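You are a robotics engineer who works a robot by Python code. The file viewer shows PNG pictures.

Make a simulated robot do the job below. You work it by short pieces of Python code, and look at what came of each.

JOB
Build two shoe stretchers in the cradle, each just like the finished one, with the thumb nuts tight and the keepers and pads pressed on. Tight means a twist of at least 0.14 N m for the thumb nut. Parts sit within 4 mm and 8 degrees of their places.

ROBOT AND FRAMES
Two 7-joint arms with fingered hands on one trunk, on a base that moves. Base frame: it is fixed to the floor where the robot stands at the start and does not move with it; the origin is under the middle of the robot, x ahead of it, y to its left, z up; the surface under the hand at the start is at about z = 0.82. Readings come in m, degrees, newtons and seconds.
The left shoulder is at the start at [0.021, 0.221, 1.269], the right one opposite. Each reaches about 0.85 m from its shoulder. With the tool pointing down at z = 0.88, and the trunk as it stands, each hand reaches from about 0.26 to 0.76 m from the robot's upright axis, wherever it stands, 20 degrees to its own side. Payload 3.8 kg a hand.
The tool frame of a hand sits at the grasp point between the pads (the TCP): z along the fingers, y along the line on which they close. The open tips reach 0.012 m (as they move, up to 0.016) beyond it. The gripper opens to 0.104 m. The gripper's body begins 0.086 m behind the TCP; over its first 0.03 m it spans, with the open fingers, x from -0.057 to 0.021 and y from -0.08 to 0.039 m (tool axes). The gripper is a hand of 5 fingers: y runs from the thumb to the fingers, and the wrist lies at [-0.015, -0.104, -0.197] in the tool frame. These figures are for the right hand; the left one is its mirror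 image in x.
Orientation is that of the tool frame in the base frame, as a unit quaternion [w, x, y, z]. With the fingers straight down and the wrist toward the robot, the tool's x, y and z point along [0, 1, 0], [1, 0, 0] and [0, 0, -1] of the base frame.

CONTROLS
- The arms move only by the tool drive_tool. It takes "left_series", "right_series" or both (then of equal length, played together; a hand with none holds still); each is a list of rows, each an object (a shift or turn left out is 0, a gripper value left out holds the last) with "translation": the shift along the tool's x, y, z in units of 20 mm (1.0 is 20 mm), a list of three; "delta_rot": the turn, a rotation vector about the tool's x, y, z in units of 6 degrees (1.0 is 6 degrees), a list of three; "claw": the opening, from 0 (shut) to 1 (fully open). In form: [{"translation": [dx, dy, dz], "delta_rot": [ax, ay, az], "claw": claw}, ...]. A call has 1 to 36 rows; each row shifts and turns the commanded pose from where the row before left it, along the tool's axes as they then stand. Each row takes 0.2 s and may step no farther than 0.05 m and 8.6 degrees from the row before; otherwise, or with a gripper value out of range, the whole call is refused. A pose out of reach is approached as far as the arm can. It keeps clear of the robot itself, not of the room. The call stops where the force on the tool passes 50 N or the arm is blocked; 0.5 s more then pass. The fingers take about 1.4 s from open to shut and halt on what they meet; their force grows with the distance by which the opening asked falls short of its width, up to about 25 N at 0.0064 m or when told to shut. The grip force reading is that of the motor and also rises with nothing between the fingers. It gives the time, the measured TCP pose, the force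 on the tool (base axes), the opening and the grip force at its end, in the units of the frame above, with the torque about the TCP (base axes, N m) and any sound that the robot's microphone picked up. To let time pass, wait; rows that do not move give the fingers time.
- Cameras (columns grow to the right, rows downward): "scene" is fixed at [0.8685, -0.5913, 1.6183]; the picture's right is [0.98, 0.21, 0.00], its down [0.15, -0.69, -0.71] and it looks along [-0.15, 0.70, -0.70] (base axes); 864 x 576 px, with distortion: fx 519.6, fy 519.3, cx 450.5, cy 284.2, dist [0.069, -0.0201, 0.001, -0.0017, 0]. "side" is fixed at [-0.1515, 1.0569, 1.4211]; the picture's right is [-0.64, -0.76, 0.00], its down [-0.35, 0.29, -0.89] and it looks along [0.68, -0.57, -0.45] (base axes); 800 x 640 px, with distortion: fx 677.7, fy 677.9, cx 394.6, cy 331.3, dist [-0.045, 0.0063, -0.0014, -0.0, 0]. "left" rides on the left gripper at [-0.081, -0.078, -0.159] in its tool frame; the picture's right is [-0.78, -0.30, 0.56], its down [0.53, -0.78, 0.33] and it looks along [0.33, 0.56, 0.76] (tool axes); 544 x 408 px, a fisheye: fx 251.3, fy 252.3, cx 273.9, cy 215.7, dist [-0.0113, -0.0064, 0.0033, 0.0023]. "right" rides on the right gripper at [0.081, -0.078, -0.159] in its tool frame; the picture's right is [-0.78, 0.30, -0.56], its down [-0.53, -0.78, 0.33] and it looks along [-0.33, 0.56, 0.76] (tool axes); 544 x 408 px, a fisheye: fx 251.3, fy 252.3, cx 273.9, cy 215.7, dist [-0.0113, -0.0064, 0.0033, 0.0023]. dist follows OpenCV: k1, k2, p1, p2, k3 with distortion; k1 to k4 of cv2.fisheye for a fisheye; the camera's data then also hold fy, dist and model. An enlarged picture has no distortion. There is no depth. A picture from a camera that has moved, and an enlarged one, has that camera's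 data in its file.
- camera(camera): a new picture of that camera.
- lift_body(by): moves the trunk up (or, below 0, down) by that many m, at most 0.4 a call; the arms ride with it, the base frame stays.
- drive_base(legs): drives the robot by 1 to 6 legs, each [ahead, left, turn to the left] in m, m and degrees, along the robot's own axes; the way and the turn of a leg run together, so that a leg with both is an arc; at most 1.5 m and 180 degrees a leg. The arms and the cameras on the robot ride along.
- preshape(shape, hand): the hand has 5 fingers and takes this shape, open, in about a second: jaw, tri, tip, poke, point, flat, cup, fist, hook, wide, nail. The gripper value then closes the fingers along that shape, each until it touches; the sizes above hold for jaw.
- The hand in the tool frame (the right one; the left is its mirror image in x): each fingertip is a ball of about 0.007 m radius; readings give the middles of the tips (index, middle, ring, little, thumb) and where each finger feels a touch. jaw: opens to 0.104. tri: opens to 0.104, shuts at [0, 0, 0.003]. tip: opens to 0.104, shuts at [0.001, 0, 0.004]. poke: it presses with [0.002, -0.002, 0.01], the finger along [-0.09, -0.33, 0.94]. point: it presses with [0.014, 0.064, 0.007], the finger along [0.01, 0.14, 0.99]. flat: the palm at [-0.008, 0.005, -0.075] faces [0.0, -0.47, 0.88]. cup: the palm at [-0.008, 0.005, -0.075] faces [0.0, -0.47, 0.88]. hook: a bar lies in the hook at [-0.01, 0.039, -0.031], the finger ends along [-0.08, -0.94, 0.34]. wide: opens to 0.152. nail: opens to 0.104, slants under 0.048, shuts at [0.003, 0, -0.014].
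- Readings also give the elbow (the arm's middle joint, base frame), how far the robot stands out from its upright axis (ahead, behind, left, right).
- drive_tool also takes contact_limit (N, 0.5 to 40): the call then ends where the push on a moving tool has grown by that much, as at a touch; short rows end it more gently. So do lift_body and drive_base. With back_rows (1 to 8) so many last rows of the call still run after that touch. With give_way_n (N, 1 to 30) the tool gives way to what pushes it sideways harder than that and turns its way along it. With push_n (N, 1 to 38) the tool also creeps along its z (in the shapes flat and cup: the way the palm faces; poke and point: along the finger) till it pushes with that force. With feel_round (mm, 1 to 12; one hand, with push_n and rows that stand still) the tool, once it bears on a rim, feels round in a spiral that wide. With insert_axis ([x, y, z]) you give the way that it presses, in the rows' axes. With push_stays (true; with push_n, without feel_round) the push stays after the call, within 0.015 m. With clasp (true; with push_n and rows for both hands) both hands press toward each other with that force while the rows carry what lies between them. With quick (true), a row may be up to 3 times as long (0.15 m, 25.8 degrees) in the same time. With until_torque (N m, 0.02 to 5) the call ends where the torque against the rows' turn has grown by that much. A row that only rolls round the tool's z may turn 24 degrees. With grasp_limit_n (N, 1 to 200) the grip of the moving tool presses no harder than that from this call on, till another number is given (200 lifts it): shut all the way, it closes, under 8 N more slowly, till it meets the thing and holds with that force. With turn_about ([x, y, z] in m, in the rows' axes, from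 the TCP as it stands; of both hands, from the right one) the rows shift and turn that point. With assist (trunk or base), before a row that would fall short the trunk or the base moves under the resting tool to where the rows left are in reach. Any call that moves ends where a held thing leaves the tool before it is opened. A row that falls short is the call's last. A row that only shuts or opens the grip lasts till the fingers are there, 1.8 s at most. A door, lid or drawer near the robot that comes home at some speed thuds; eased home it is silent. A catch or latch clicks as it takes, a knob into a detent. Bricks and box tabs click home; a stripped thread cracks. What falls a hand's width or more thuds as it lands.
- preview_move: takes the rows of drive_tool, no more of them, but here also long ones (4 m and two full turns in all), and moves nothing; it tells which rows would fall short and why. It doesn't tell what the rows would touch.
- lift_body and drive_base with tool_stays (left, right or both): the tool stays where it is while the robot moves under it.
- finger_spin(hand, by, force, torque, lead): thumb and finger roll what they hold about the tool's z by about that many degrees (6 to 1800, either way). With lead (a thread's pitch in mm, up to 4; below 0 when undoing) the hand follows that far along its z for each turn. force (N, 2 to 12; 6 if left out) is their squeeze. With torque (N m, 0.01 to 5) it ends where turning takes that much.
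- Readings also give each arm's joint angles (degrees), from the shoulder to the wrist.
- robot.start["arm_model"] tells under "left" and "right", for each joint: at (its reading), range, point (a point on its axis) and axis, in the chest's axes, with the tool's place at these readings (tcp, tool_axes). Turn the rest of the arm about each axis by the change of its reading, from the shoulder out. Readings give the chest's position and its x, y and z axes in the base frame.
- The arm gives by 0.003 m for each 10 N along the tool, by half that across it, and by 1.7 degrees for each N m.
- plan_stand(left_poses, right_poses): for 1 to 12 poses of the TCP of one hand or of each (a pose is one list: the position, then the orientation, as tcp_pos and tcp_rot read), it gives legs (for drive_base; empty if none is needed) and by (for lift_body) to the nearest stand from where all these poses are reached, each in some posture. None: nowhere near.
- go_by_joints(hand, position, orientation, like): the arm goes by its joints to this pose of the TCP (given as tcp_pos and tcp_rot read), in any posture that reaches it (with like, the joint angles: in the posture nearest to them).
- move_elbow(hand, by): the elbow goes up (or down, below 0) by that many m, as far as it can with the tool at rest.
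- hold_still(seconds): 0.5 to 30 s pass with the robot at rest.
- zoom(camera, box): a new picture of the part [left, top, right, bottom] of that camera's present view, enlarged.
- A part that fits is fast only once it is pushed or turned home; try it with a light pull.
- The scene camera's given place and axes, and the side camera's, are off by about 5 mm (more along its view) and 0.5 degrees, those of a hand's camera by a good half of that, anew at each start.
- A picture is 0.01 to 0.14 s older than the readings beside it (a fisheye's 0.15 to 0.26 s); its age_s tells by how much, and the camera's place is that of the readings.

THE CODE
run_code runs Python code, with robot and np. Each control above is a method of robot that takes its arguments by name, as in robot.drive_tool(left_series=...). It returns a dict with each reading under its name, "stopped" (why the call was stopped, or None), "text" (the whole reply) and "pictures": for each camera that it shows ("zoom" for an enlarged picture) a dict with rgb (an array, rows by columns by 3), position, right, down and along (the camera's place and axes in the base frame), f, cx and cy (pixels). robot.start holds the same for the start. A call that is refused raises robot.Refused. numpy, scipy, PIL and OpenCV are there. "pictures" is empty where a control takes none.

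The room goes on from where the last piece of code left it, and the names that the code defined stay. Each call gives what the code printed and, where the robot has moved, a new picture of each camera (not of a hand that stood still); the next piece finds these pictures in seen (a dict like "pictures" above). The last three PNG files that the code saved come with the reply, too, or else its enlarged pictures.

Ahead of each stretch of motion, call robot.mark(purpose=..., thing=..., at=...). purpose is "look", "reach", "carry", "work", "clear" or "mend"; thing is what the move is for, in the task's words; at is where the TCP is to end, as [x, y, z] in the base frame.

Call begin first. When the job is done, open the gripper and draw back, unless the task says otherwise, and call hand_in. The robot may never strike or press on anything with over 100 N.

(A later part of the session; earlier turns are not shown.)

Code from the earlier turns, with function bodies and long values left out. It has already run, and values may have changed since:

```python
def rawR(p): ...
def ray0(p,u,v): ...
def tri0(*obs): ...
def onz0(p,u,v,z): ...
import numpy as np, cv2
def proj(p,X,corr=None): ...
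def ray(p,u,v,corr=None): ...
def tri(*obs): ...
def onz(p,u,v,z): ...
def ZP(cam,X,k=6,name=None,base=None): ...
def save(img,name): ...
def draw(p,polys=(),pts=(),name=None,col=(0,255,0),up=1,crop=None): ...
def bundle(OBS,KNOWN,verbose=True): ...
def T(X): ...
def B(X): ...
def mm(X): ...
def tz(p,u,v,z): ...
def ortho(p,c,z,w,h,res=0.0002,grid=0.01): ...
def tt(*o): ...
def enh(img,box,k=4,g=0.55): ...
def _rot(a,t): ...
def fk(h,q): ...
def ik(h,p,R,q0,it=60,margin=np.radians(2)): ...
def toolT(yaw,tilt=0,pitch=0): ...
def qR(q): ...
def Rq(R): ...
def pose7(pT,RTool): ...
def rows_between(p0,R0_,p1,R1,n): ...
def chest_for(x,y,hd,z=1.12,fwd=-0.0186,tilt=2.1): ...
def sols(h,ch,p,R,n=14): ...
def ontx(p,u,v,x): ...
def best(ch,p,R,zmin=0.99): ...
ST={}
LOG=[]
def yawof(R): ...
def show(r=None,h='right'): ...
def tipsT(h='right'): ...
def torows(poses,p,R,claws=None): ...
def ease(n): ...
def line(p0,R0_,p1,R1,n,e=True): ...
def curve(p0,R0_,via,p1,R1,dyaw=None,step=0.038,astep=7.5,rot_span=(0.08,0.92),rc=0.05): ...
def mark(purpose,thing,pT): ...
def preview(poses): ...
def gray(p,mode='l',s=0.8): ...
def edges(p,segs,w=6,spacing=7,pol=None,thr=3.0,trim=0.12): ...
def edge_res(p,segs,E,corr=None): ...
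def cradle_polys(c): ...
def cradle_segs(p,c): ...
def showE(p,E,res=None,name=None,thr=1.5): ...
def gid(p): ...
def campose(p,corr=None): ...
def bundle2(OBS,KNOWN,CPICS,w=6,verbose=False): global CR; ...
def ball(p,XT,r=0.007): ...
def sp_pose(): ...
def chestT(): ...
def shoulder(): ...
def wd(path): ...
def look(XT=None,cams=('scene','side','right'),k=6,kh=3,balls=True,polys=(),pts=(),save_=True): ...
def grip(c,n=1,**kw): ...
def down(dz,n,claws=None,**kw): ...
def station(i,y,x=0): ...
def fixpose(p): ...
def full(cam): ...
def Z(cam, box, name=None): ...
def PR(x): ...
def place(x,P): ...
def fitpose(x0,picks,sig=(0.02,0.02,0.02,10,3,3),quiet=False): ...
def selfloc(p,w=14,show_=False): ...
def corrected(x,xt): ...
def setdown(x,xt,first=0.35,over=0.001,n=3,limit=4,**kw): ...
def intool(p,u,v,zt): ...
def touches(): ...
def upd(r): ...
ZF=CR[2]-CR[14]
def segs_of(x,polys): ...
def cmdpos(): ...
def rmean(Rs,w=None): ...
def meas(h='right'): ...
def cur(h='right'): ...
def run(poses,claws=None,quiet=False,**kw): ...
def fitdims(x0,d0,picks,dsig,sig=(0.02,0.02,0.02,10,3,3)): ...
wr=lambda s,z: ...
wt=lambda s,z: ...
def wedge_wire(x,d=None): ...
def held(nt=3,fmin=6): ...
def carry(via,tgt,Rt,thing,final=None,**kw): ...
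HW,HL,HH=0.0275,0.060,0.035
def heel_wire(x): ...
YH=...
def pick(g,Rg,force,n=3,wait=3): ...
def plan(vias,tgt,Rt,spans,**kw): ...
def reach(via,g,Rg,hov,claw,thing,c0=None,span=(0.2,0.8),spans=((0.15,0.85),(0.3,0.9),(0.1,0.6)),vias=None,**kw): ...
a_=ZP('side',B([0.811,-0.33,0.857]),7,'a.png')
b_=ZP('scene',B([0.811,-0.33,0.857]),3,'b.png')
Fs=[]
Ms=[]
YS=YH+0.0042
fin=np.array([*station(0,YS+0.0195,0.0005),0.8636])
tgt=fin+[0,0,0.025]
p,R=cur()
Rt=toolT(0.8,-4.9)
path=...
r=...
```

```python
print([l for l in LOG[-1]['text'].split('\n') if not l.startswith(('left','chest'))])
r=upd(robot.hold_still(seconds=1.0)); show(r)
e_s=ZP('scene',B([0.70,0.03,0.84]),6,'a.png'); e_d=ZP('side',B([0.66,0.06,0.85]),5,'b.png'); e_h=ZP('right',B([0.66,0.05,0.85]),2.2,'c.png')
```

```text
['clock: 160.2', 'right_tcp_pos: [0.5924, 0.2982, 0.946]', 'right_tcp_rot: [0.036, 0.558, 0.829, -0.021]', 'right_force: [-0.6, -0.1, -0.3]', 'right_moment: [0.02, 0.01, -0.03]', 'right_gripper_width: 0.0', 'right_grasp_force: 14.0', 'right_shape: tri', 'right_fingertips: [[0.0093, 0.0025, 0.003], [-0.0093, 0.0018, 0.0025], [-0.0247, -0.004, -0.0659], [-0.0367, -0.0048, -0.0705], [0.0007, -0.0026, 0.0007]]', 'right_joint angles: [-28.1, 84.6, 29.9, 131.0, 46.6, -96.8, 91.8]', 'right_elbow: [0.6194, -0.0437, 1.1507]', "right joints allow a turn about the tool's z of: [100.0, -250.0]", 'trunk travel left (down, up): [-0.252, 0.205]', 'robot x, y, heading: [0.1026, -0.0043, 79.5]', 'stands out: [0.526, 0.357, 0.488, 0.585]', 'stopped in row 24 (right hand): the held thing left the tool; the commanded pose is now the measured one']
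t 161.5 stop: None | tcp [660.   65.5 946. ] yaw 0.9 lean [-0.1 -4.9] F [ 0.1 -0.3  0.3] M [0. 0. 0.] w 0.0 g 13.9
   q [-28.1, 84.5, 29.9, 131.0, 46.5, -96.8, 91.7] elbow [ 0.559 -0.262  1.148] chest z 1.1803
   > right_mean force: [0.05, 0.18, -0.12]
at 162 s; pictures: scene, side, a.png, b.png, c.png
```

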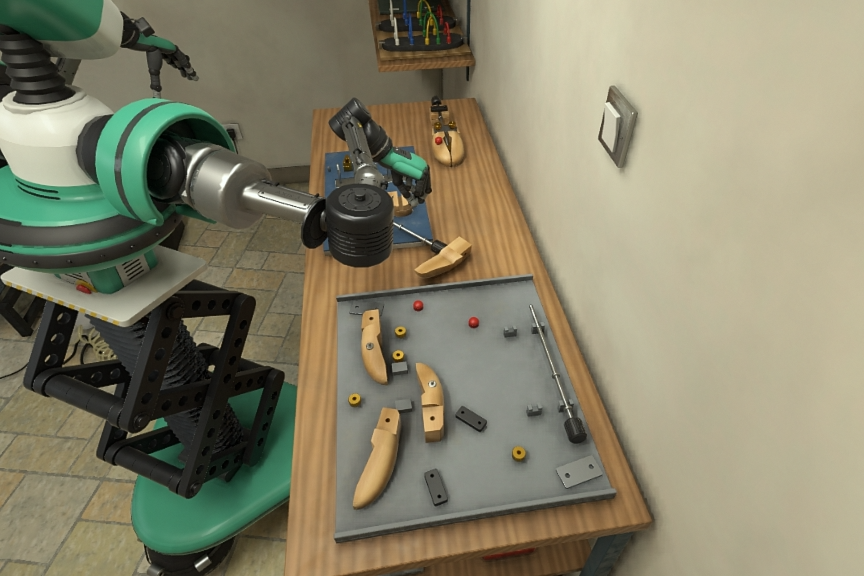

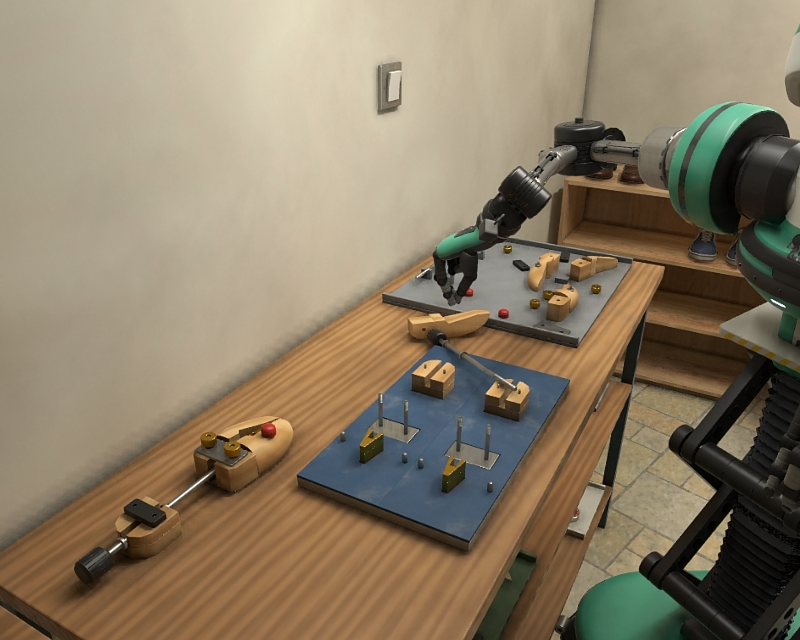

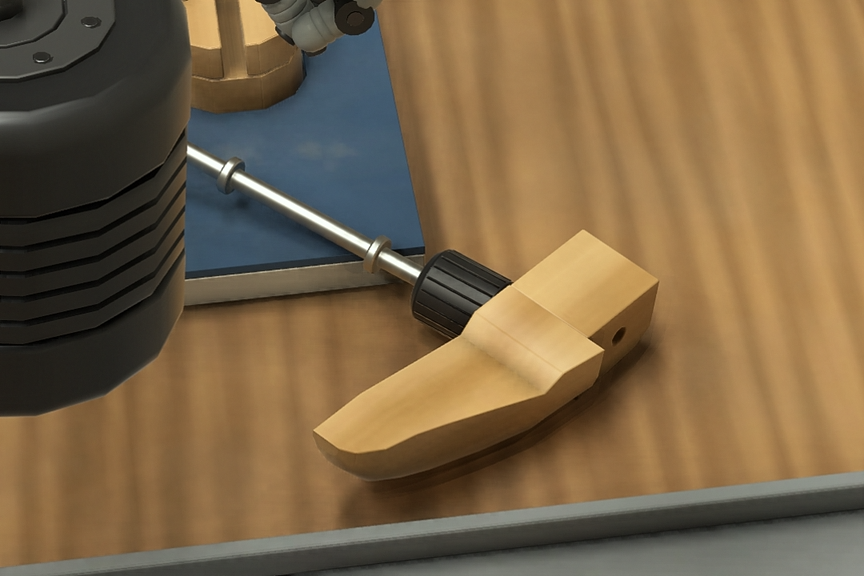

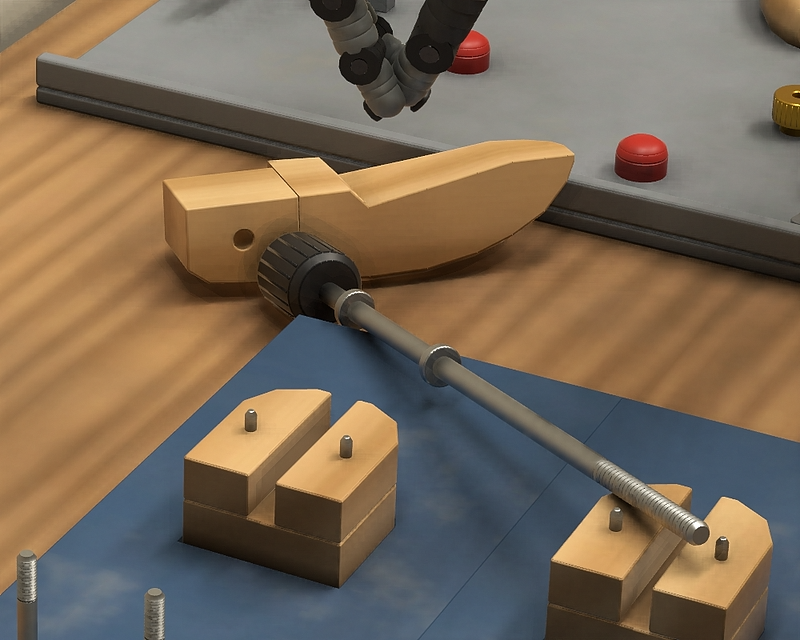

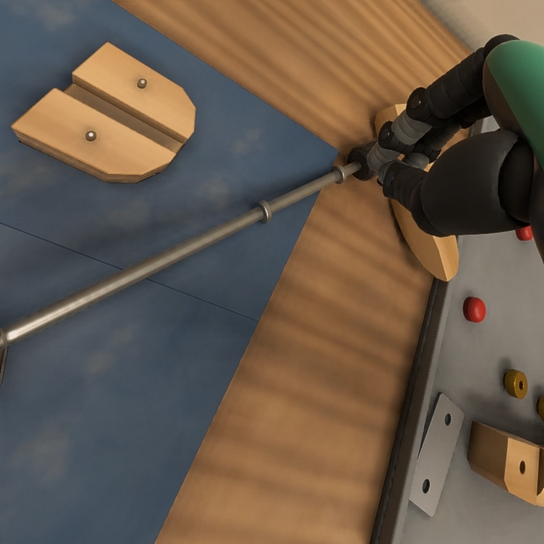

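```python
c1,e1_=tri((e_s,231,176),(e_d,440,366)); c2,e2_=tri((e_s,376,254),(e_d,354,310)); c1,c2=T(c1),T(c2); print(mm(c1),e1_,mm(c2),e2_,np.linalg.norm(c1-c2))
print(tt((e_s,231,176),(e_d,440,366),(e_h,265,211)))
def spin_pts(x):   # frame: origin front collar, y to the tip
    return place(x,[[0,0.1702,0],[0,0,0],[0,-0.068,0]])
xs=fitpose([*c1,53,10,0],[(e_s,[0,0,0],231,176),(e_d,[0,0,0],440,366),(e_s,[0,-0.068,0],376,254),(e_d,[0,-0.068,0],354,310),(e_d,[0,0.1702,0],698,532)],sig=(.02,.02,.02,20,20,0.01))
print(mm(spin_pts(xs)))
def cyl(p,x,y0,y1,r):
    A,Bq=place(x,[[0,y0,0],[0,y1,0]]); o=T(campose(p)[0]); out=[]
    for s in(-1,1):
        n=np.cross(Bq-A,A-o); n/=np.linalg.norm(n); out.append(B(np.array([A+s*r*n,Bq+s*r*n])))
    return out
def ring(x,y,r):
    t=np.linspace(0,2*np.pi,30); return B(place(x,np.stack([r*np.cos(t),y+0*t,r*np.sin(t)],1)))
def spin_wire(p,x): return cyl(p,x,-0.086,0.1702,0.004)+[ring(x,y,r) for y,r in [(0.1702,0.004),(0.002,0.007),(-0.002,0.007),(-0.066,0.007),(-0.07,0.007),(-0.088,0.015),(-0.118,0.015)]]
xH=[np.array([*station(i,YH),ZF+HH,0,0,0]) for i in(0,1)]; xW=[np.array([*station(i,0.0513),ZF+0.0318,0,0,0]) for i in(0,1)]
draw(e_s,spin_wire(e_s,xs),name='a.png'); draw(e_d,spin_wire(e_d,xs)+heel_wire(xH[0])[:2]+heel_wire(xH[1])[:2],name='b.png')
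z=ZP('side',B([0.575,0.29,0.86]),3.2); draw(z,heel_wire(xH[0])[:2]+heel_wire(xH[1])[:2]+wedge_wire(xW[0])[:1]+wedge_wire(xW[1])[:1],name='c.png')
```

```text
[629.5  92.2 855.3] [0.07, 0.07] [681.1  50.  843.9] [0.28, 0.28] 0.0676267930797559
(array([629.8,  90.7, 855.6]), [0.78, 1.07, 1.1])
pose [629.4  92.3 855.5] [50.67  9.99  0.  ] res [-0.4 -0.6 -0.1 -0.5  1.   0.2  0.6  0.5  0.1  0.2]
[[499.8 198.6 885. ]
 [629.4  92.3 855.5]
 [681.2  49.9 843.7]]
at 162 s; pictures: a.png, b.png, c.png
```

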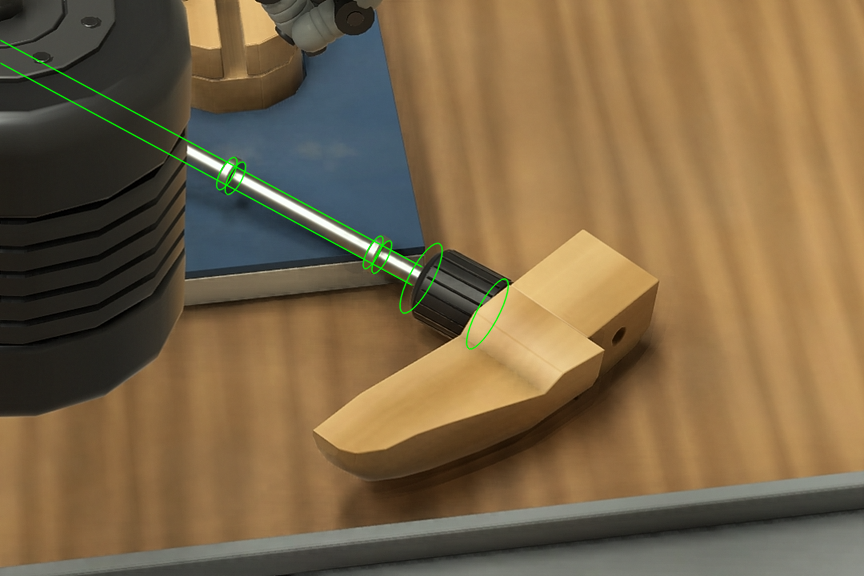

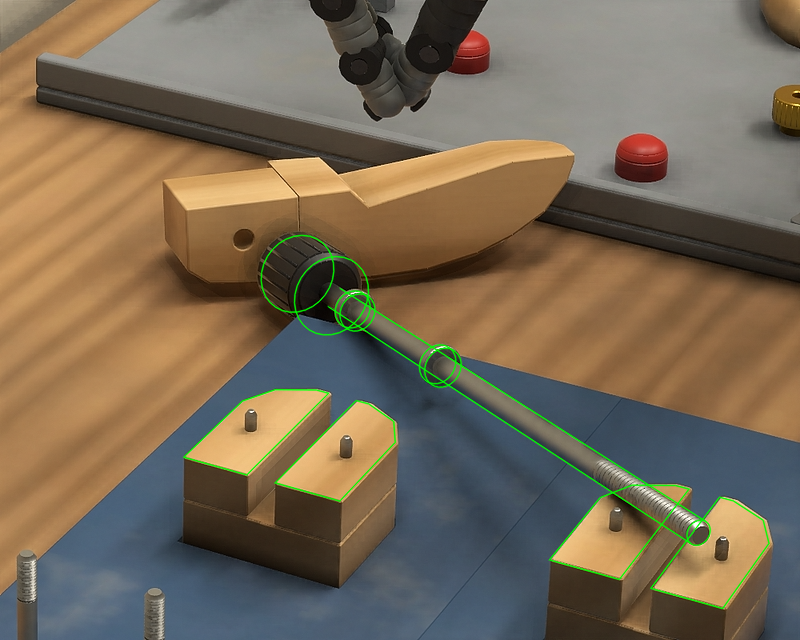

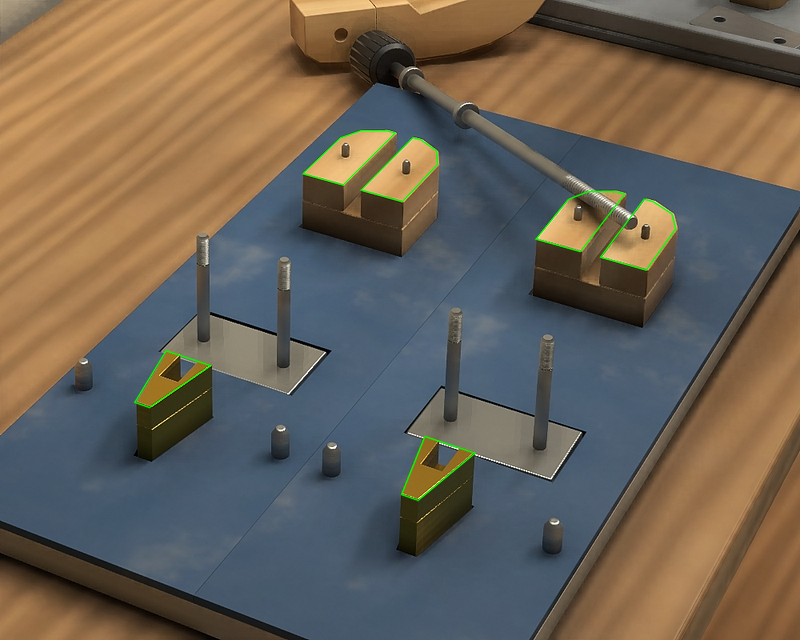

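```python
Rg=toolT(xs[3],xs[4]); YG=-0.035
g=place(xs,[0,YG,0])-Rg@[0,-0.0006,0.0036]; print(mm(g),mm(Rg[:,0]),mm(PR(xs)[:,1]))
p,R=cur(); path=plan([[]],g+[0,0,0.016],Rg,[(0.0,0.85)],step=0.02)
if path:
    mark('mend','first spindle',g); n=len(path); r=run(path,claws=[0.22]*n,grasp_limit_n=200); print(mm(g+[0,0,0.016]))
    L=look(g,k=9,kh=4,save_=False)
    for c,nm in zip(('scene','side','right'),'abc'): draw(L[c],spin_wire(L[c],xs)+[ball(L[c],t) for t in tipsT()[[0,1,4]]],name=nm+'.png')
```

```text
[657.   70.5 853. ] [-761.8  624.2  173.6] [-761.8  624.2  173.6]
preview(11): every row is in reach
span (0.0, 0.85) wrist 0.3 0.35
t 164.2 stop: None | tcp [657.1  70.6 868.8] yaw 50.7 lean [ 0. 10.] F [-0.1  0.3  0.3] M [ 0.02 -0.04 -0.01] w 0.0225 g 0.0
   q [-42.1, 57.3, 41.1, 122.4, 63.2, -53.5, 20.6] elbow [ 0.476 -0.328  1.064] chest z 1.1801
   > right joints allow a turn about the tool's z of: [140.0, -190.0]
[657.   70.5 869. ]
at 164 s; pictures: scene, right, side, a.png, b.png, c.png
```

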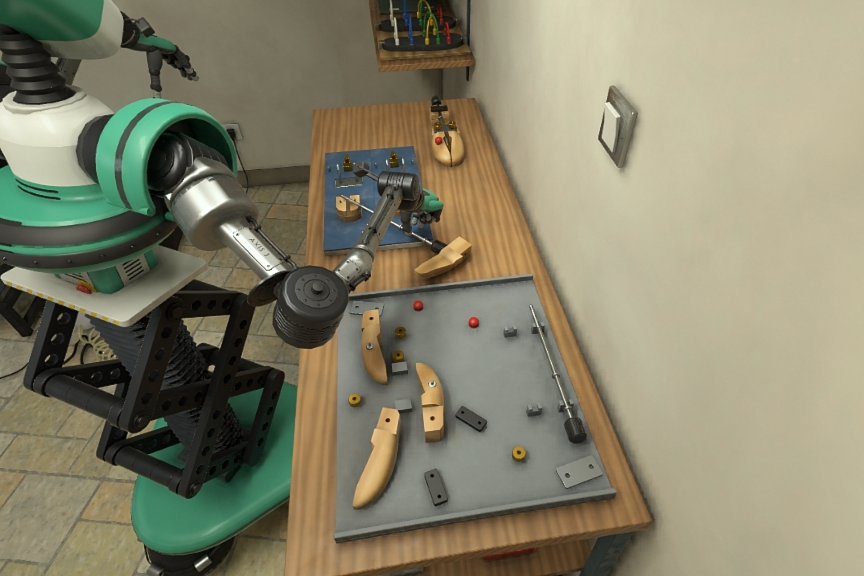

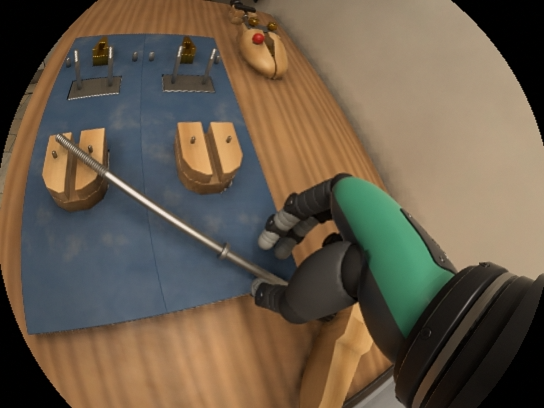

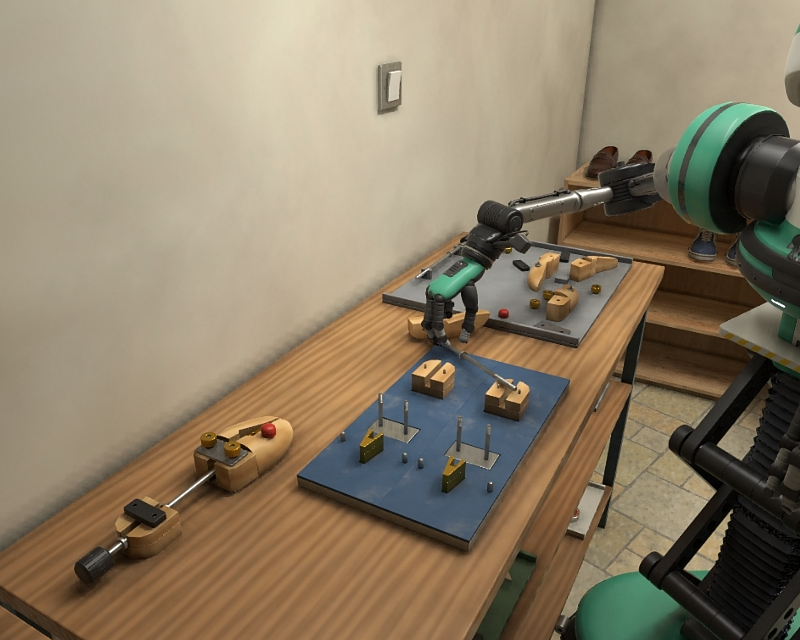

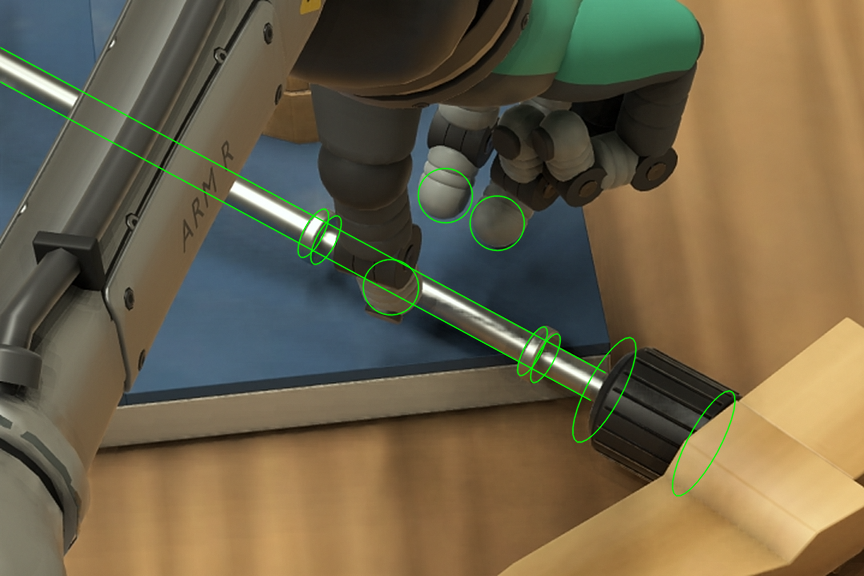

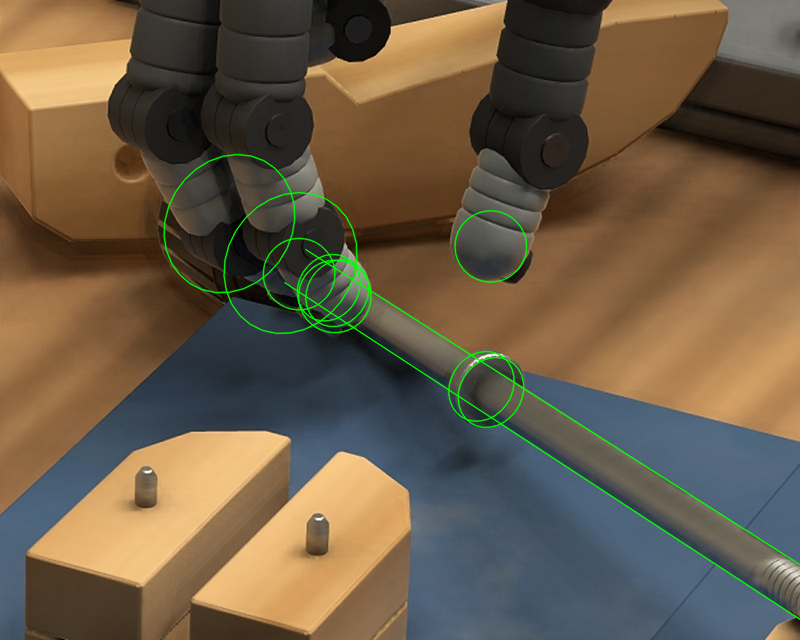

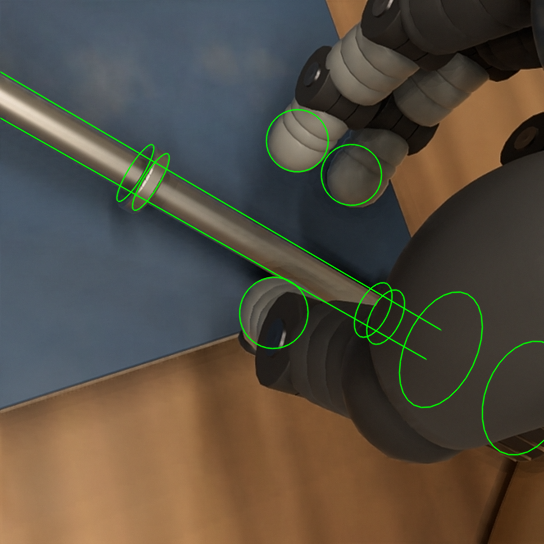

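```python
r=pick(g,Rg,6,n=3,wait=4); print(mm(ST['right_fingertips']))
def weigh(n=6):
    Fs=[];Ms=[]
    for i in range(n):
        r=upd(robot.hold_still(seconds=0.5)); Fs.append(T(r['right_mean force'])); Ms.append(T(r['right_moment']))
    R=cur()[1]; print('F',np.round(np.mean(Fs,0),2),'M tool',np.round(R.T@np.mean(Ms,0),3)); return np.mean(Fs,0),R.T@np.mean(Ms,0)
if held(3,4):
    p,R=cur(); r=run([(p,R),(p+[0,0,0.003],R),(p+[0,0,0.007],R),(p+[0,0,0.012],R)],grasp_limit_n=10)
    F,M=weigh(4)
    xe=xs+[0,0,0.012,0,0,0]
    e_s=ZP('scene',B([0.60,0.11,0.865]),5); e_d=ZP('side',B([0.60,0.11,0.865]),4.5)
    draw(e_s,spin_wire(e_s,xe),name='a.png'); draw(e_d,spin_wire(e_d,xe),name='b.png')
```

```text
preview(3): every row is in reach
t 167.0 stop: None | tcp [657.1  70.6 853.3] yaw 50.6 lean [ 0. 10.] F [ 1.  -0.3  2. ] M [ 0.    0.01 -0.01] w 0.0013 g 5.3
   q [-41.7, 57.3, 38.2, 121.2, 61.7, -51.1, 20.7] elbow [ 0.478 -0.332  1.06 ] chest z 1.1802
   > right_mean force: [0.01, 0.07, 0.65]
   > right_touch: [[0.0091, 0.0035, 0.0044], [-0.0092, 0.0033, 0.0048], -, -, [0.0, -0.0052, 0.0035]]
   > right joints allow a turn about the tool's z of: [140.0, -190.0]
[[  9.3   7.7   5.3]
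 [ -9.9   8.3   4. ]
 [-24.3  -7.6 -63.3]
 [-36.3  -6.8 -67.6]
 [ -0.4 -11.5   2.6]]
t 168.3 stop: None | tcp [657.1  70.7 865.6] yaw 50.6 lean [ 0. 10.] F [-0.3 -0.1 -0.9] M [-0.01  0.04  0.  ] w 0.0022 g 9.8
   q [-41.7, 57.1, 40.3, 122.3, 62.6, -53.2, 20.7] elbow [ 0.475 -0.333  1.065] chest z 1.1801
   > right_touch: [[0.0076, 0.0021, 0.0041], [-0.0082, 0.0027, 0.0048], -, -, [-0.0008, -0.0047, 0.0034]]
   > right joints allow a turn about the tool's z of: [140.0, -190.0]
F [ 0.16 -0.3  -1.  ] M tool [-0.005  0.009  0.002]
at 170 s; pictures: scene, right, side, a.png, b.png
```

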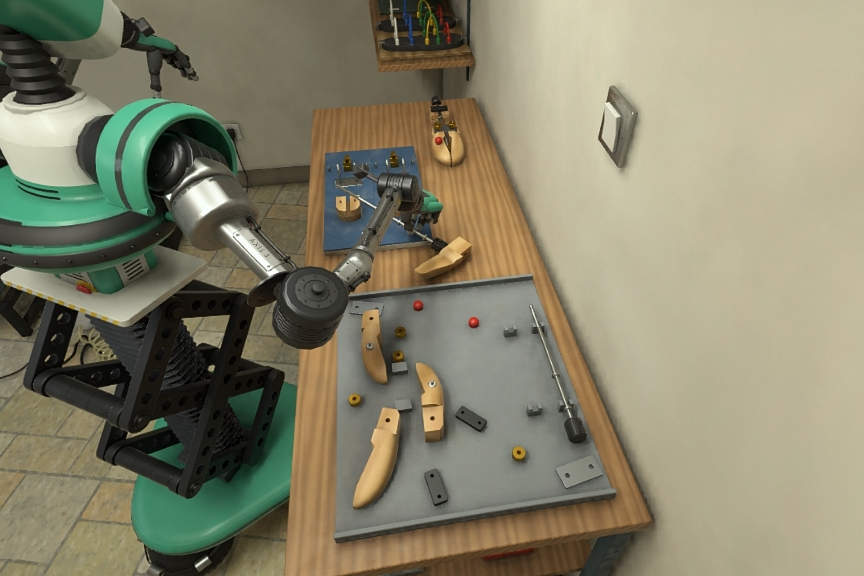

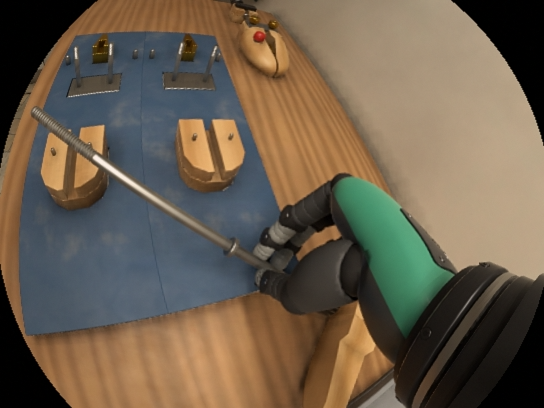

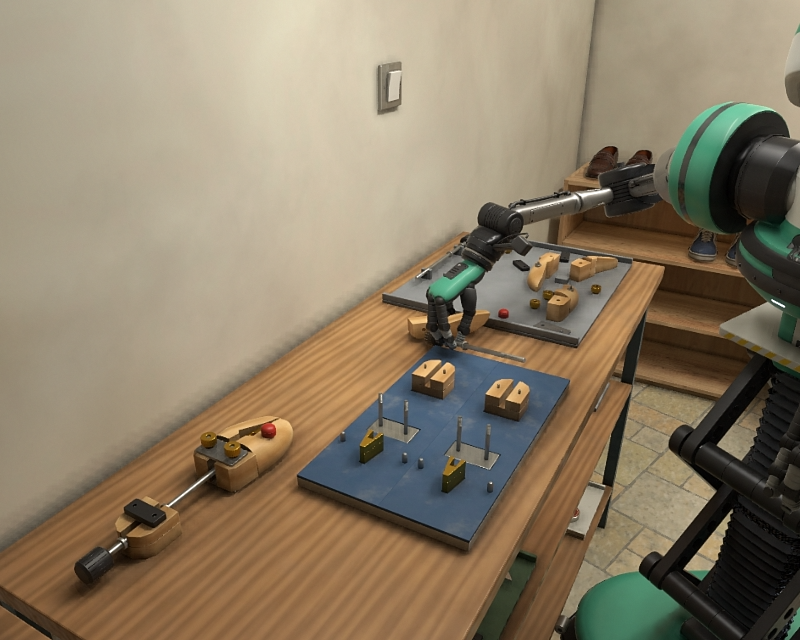

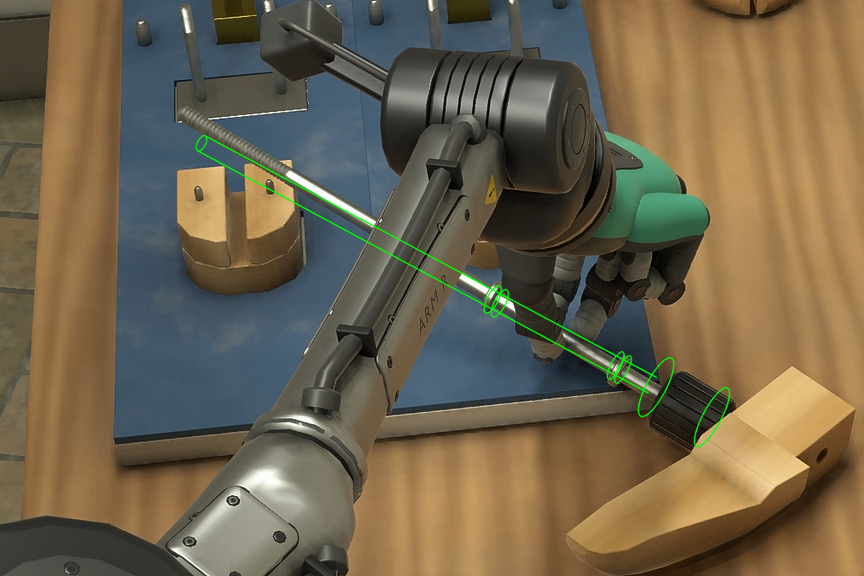

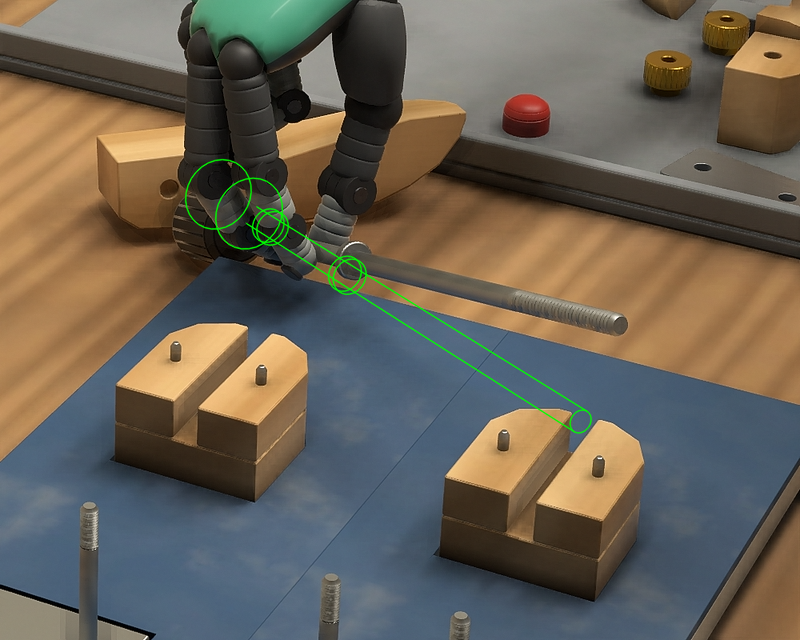

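```python
xs2=fitpose(xs+[0,0,0.015,0,8,0],[(e_s,[0,0.1702,0],184,114),(e_d,[0,0.1702,0],620,323),(e_s,[0,0,0],497,296),(e_d,[0,0,0],355,258),(e_s,[0,-0.068,0],617,373)],sig=(.02,.02,.02,20,20,0.01))
p,R=cur(); print('rod in tool',mm((place(xs2,[[0,-0.0264,0],[0,-0.035,0],[0,-0.0436,0]])-p)@R),'knob end',mm(place(xs2,[0,-0.112,0])),'before',mm(place(xs,[0,-0.112,0])))
draw(e_s,spin_wire(e_s,xs2),name='a.png'); draw(e_d,spin_wire(e_d,xs2),name='b.png')
z=ZP('right',B(p),5,'c.png')
```

```text
pose [628.5  87.9 873. ] [55.26 18.31  0.  ] res [-1.2  0.1 -1.3 -0.3 -3.5  1.7 -0.4 -0.1  2.5 -0.9]
rod in tool [[ 7.8 -2.9  2.3]
 [-0.7 -2.2  3.5]
 [-9.2 -1.6  4.8]] knob end [715.8  27.3 837.8] before [714.8  22.4 836.1]
at 170 s; pictures: a.png, b.png, c.png
```

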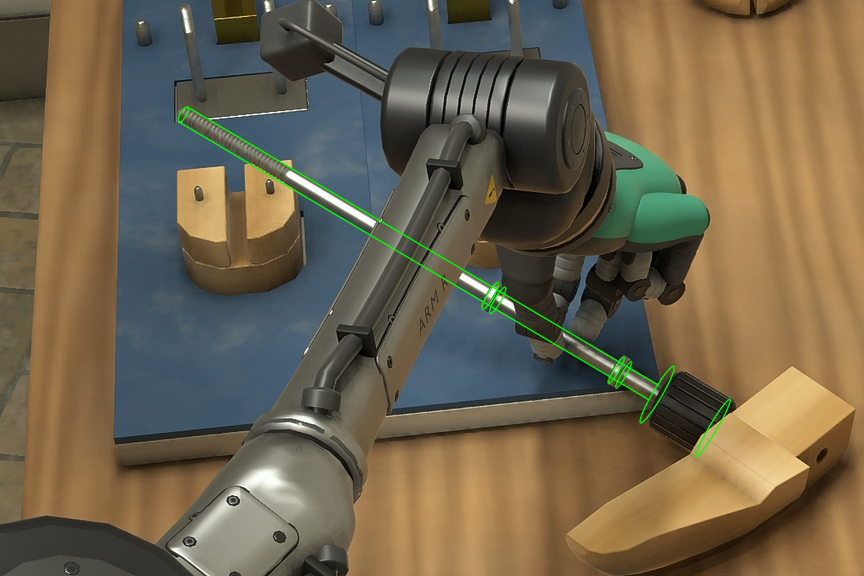

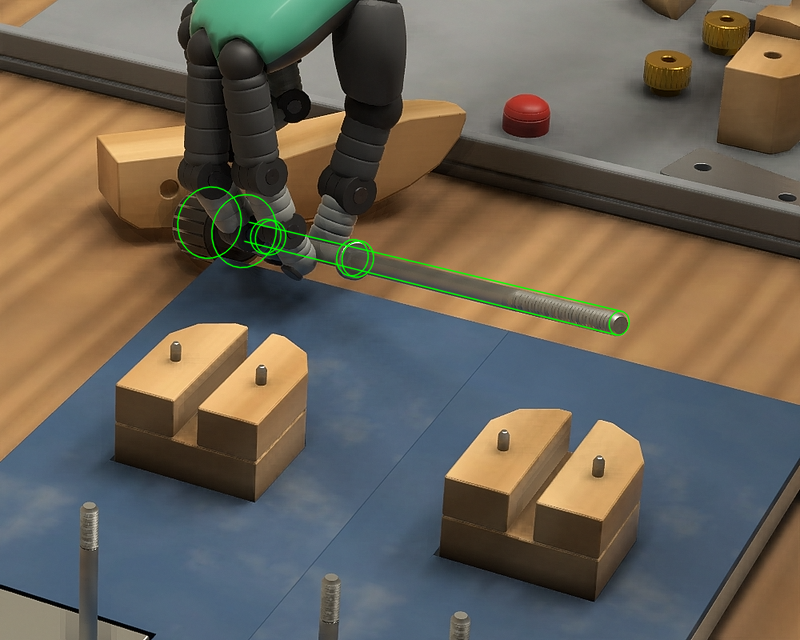

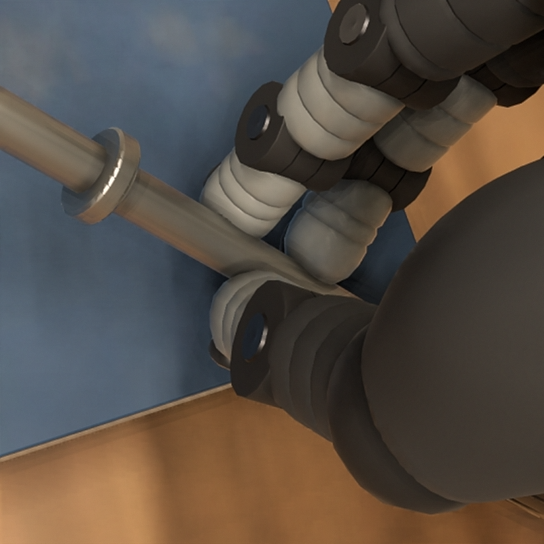

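```python
import os
show(); print(ST.get('right_touch')); print(np.round(np.array(ST['right_fingertips'])*1000,1))
sc=full('scene'); sd=full('side'); hr=full('right')
save(cv2.resize(sc['rgb'],None,fx=1.6,fy=1.6,interpolation=cv2.INTER_CUBIC),'a.png')
z=ZP('scene',B([0.66,0.12,0.85]),3,'b.png')
z=ZP('side',B([0.66,0.12,0.85]),3.5,'c.png')
```

```text
t 170.3 stop: None | tcp [657.1  70.7 865.6] yaw 50.6 lean [ 0. 10.] F [ 0.2  0.2 -0.9] M [ 0.05 -0.01  0.02] w 0.0026 g 10.0
   q [-41.7, 57.1, 40.3, 122.3, 62.6, -53.2, 20.7] elbow [ 0.475 -0.333  1.065] chest z 1.1801
[[0.0078, 0.0016, 0.0037], [-0.0094, 0.003, 0.005], None, None, [-0.0003, -0.005, 0.004]]
[[  8.9   6.5   3.7]
 [ -8.2   7.8   4.6]
 [-24.7  -3.7 -65.6]
 [-37.4  -5.3 -69.8]
 [ -0.8 -10.2   2.1]]
at 170 s; pictures: a.png, b.png, c.png
```

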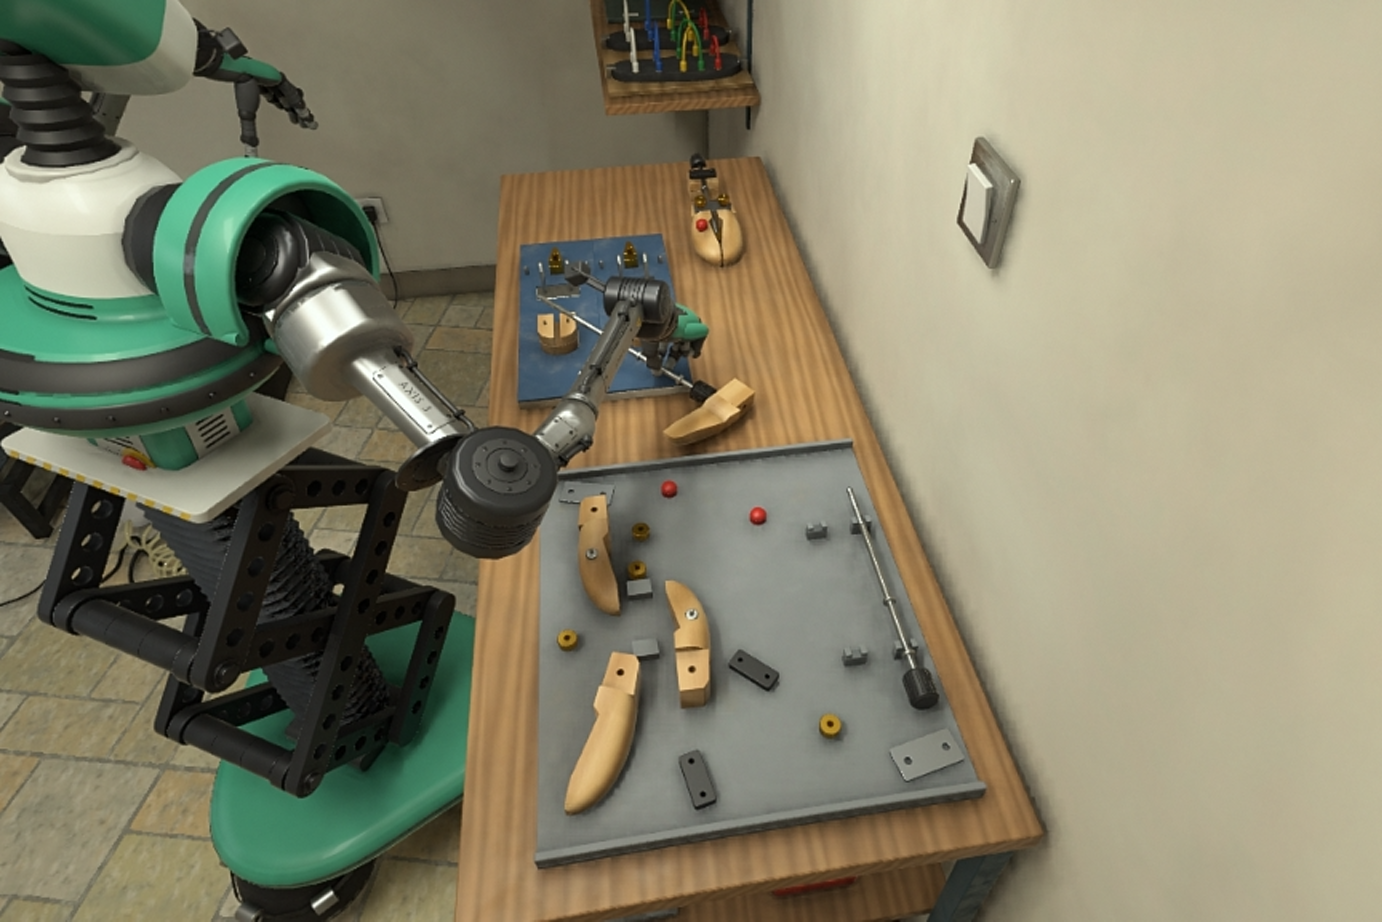

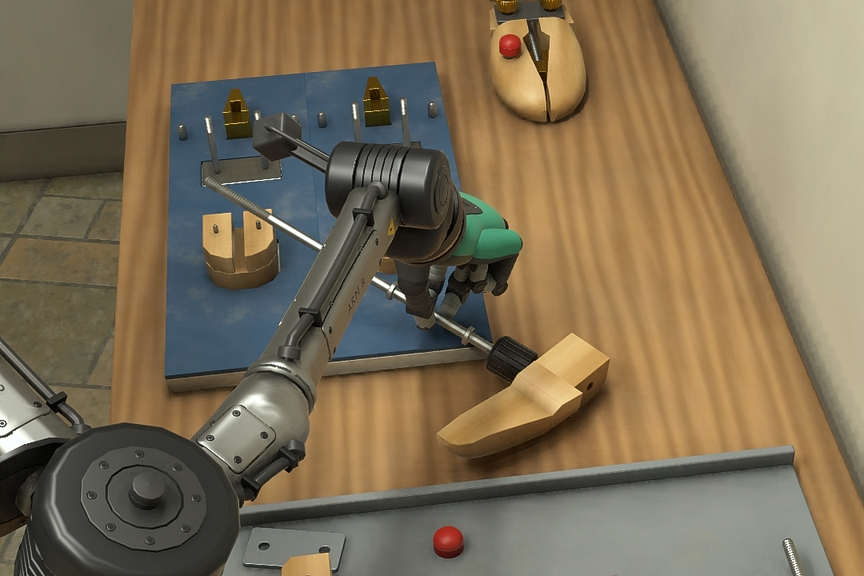

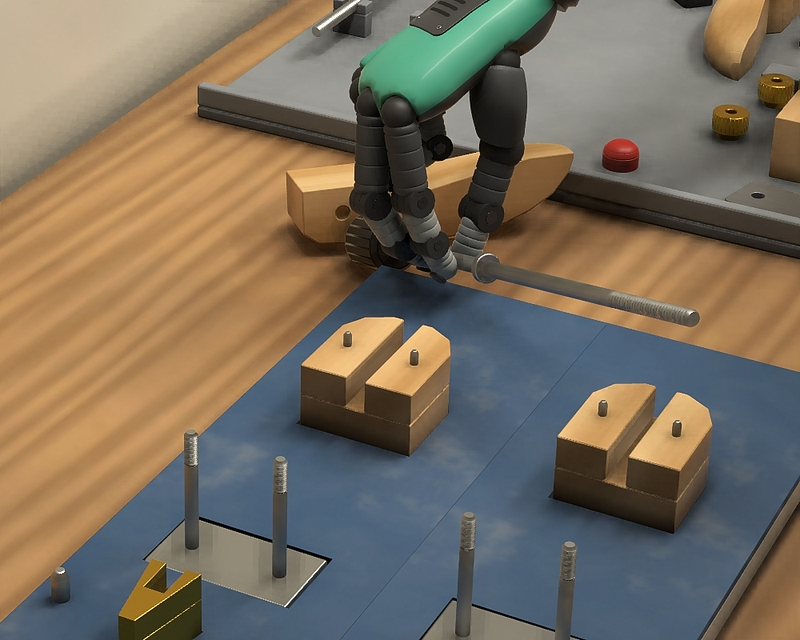

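```python
p,R=cur(); piv=p+R@[0,-0.001,0.0036]
R1=toolT(yawof(R),21.0); p1=piv-R1@[0,-0.001,0.0036]
pa=line(p,R,p1,R1,3)
up=line(p1,R1,p1+[0,0,0.012],toolT(yawof(R),16.0),3)
preview(pa+up)
mark('mend','spindle',up[-1][0])
r=run(pa,quiet=True)
r=grip(0,n=3,grasp_limit_n=19); print(ST['right_touch']); print(np.round(np.array(ST['right_fingertips'])*1000,1)[[0,1,4]])
r=run(up+[up[-1]]*3); print(ST['right_touch']); print(np.round(np.array(ST['right_fingertips'])*1000,1)[[0,1,4]]); print('meanF',T(r['right_mean force']))
L=look([0.655,0.075,0.875],k=4,kh=2,balls=False)
```

```text
preview(6): every row is in reach
t 172.0 stop: None | tcp [657.6  70.3 865.6] yaw 50.6 lean [-0. 21.] F [ 0.4  0.1 -0.4] M [0.01 0.01 0.  ] w 0.002 g 19.4
   q [-39.8, 54.3, 40.7, 116.3, 77.8, -51.4, 11.0] elbow [ 0.463 -0.335  1.053] chest z 1.1801
   > right_mean force: [-0.04, -0.23, -0.95]
   > right_touch: [[0.009, 0.0021, 0.0047], [-0.0093, 0.003, 0.0044], -, -, [0.0004, -0.0055, 0.0033]]
   > right joints allow a turn about the tool's z of: [190.0, -180.0]
[[0.009, 0.0021, 0.0047], [-0.0093, 0.003, 0.0044], None, None, [0.0004, -0.0055, 0.0033]]
[[  9.4   5.6   4.2]
 [ -8.5   6.9   2.7]
 [ -0.1 -10.5   3.3]]
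t 173.3 stop: stopped in row 5 (right hand): the held thing left the tool; the commanded pose is now the measured one | tcp [657.2  71.5 877.5] yaw 50.6 lean [ 0. 16.] F [ 0.1  0.2 -0.3] M [-0.02 -0.02 -0.03] w 0.0 g 18.8
   q [-40.8, 55.5, 42.5, 120.0, 71.7, -53.5, 15.8] elbow [ 0.47  -0.334  1.057] chest z 1.1802
   > right_mean force: [-0.37, -0.51, -0.57]
   > right joints allow a turn about the tool's z of: [190.0, -180.0]
   > stopped in row 5 (right hand): the held thing left the tool; the commanded pose is now the measured one
Traceback (most recent call last):
  File "code91", line 9, in <module>
    r=run(up+[up[-1]]*3); print(ST['right_touch']); print(np.round(np.array(ST['right_fingertips'])*1000,1)[[0,1,4]]); print('meanF',T(r['right_mean force']))
                                ~~^^^^^^^^^^^^^^^
KeyError: 'right_touch'
at 173 s; pictures: scene, right, side
```

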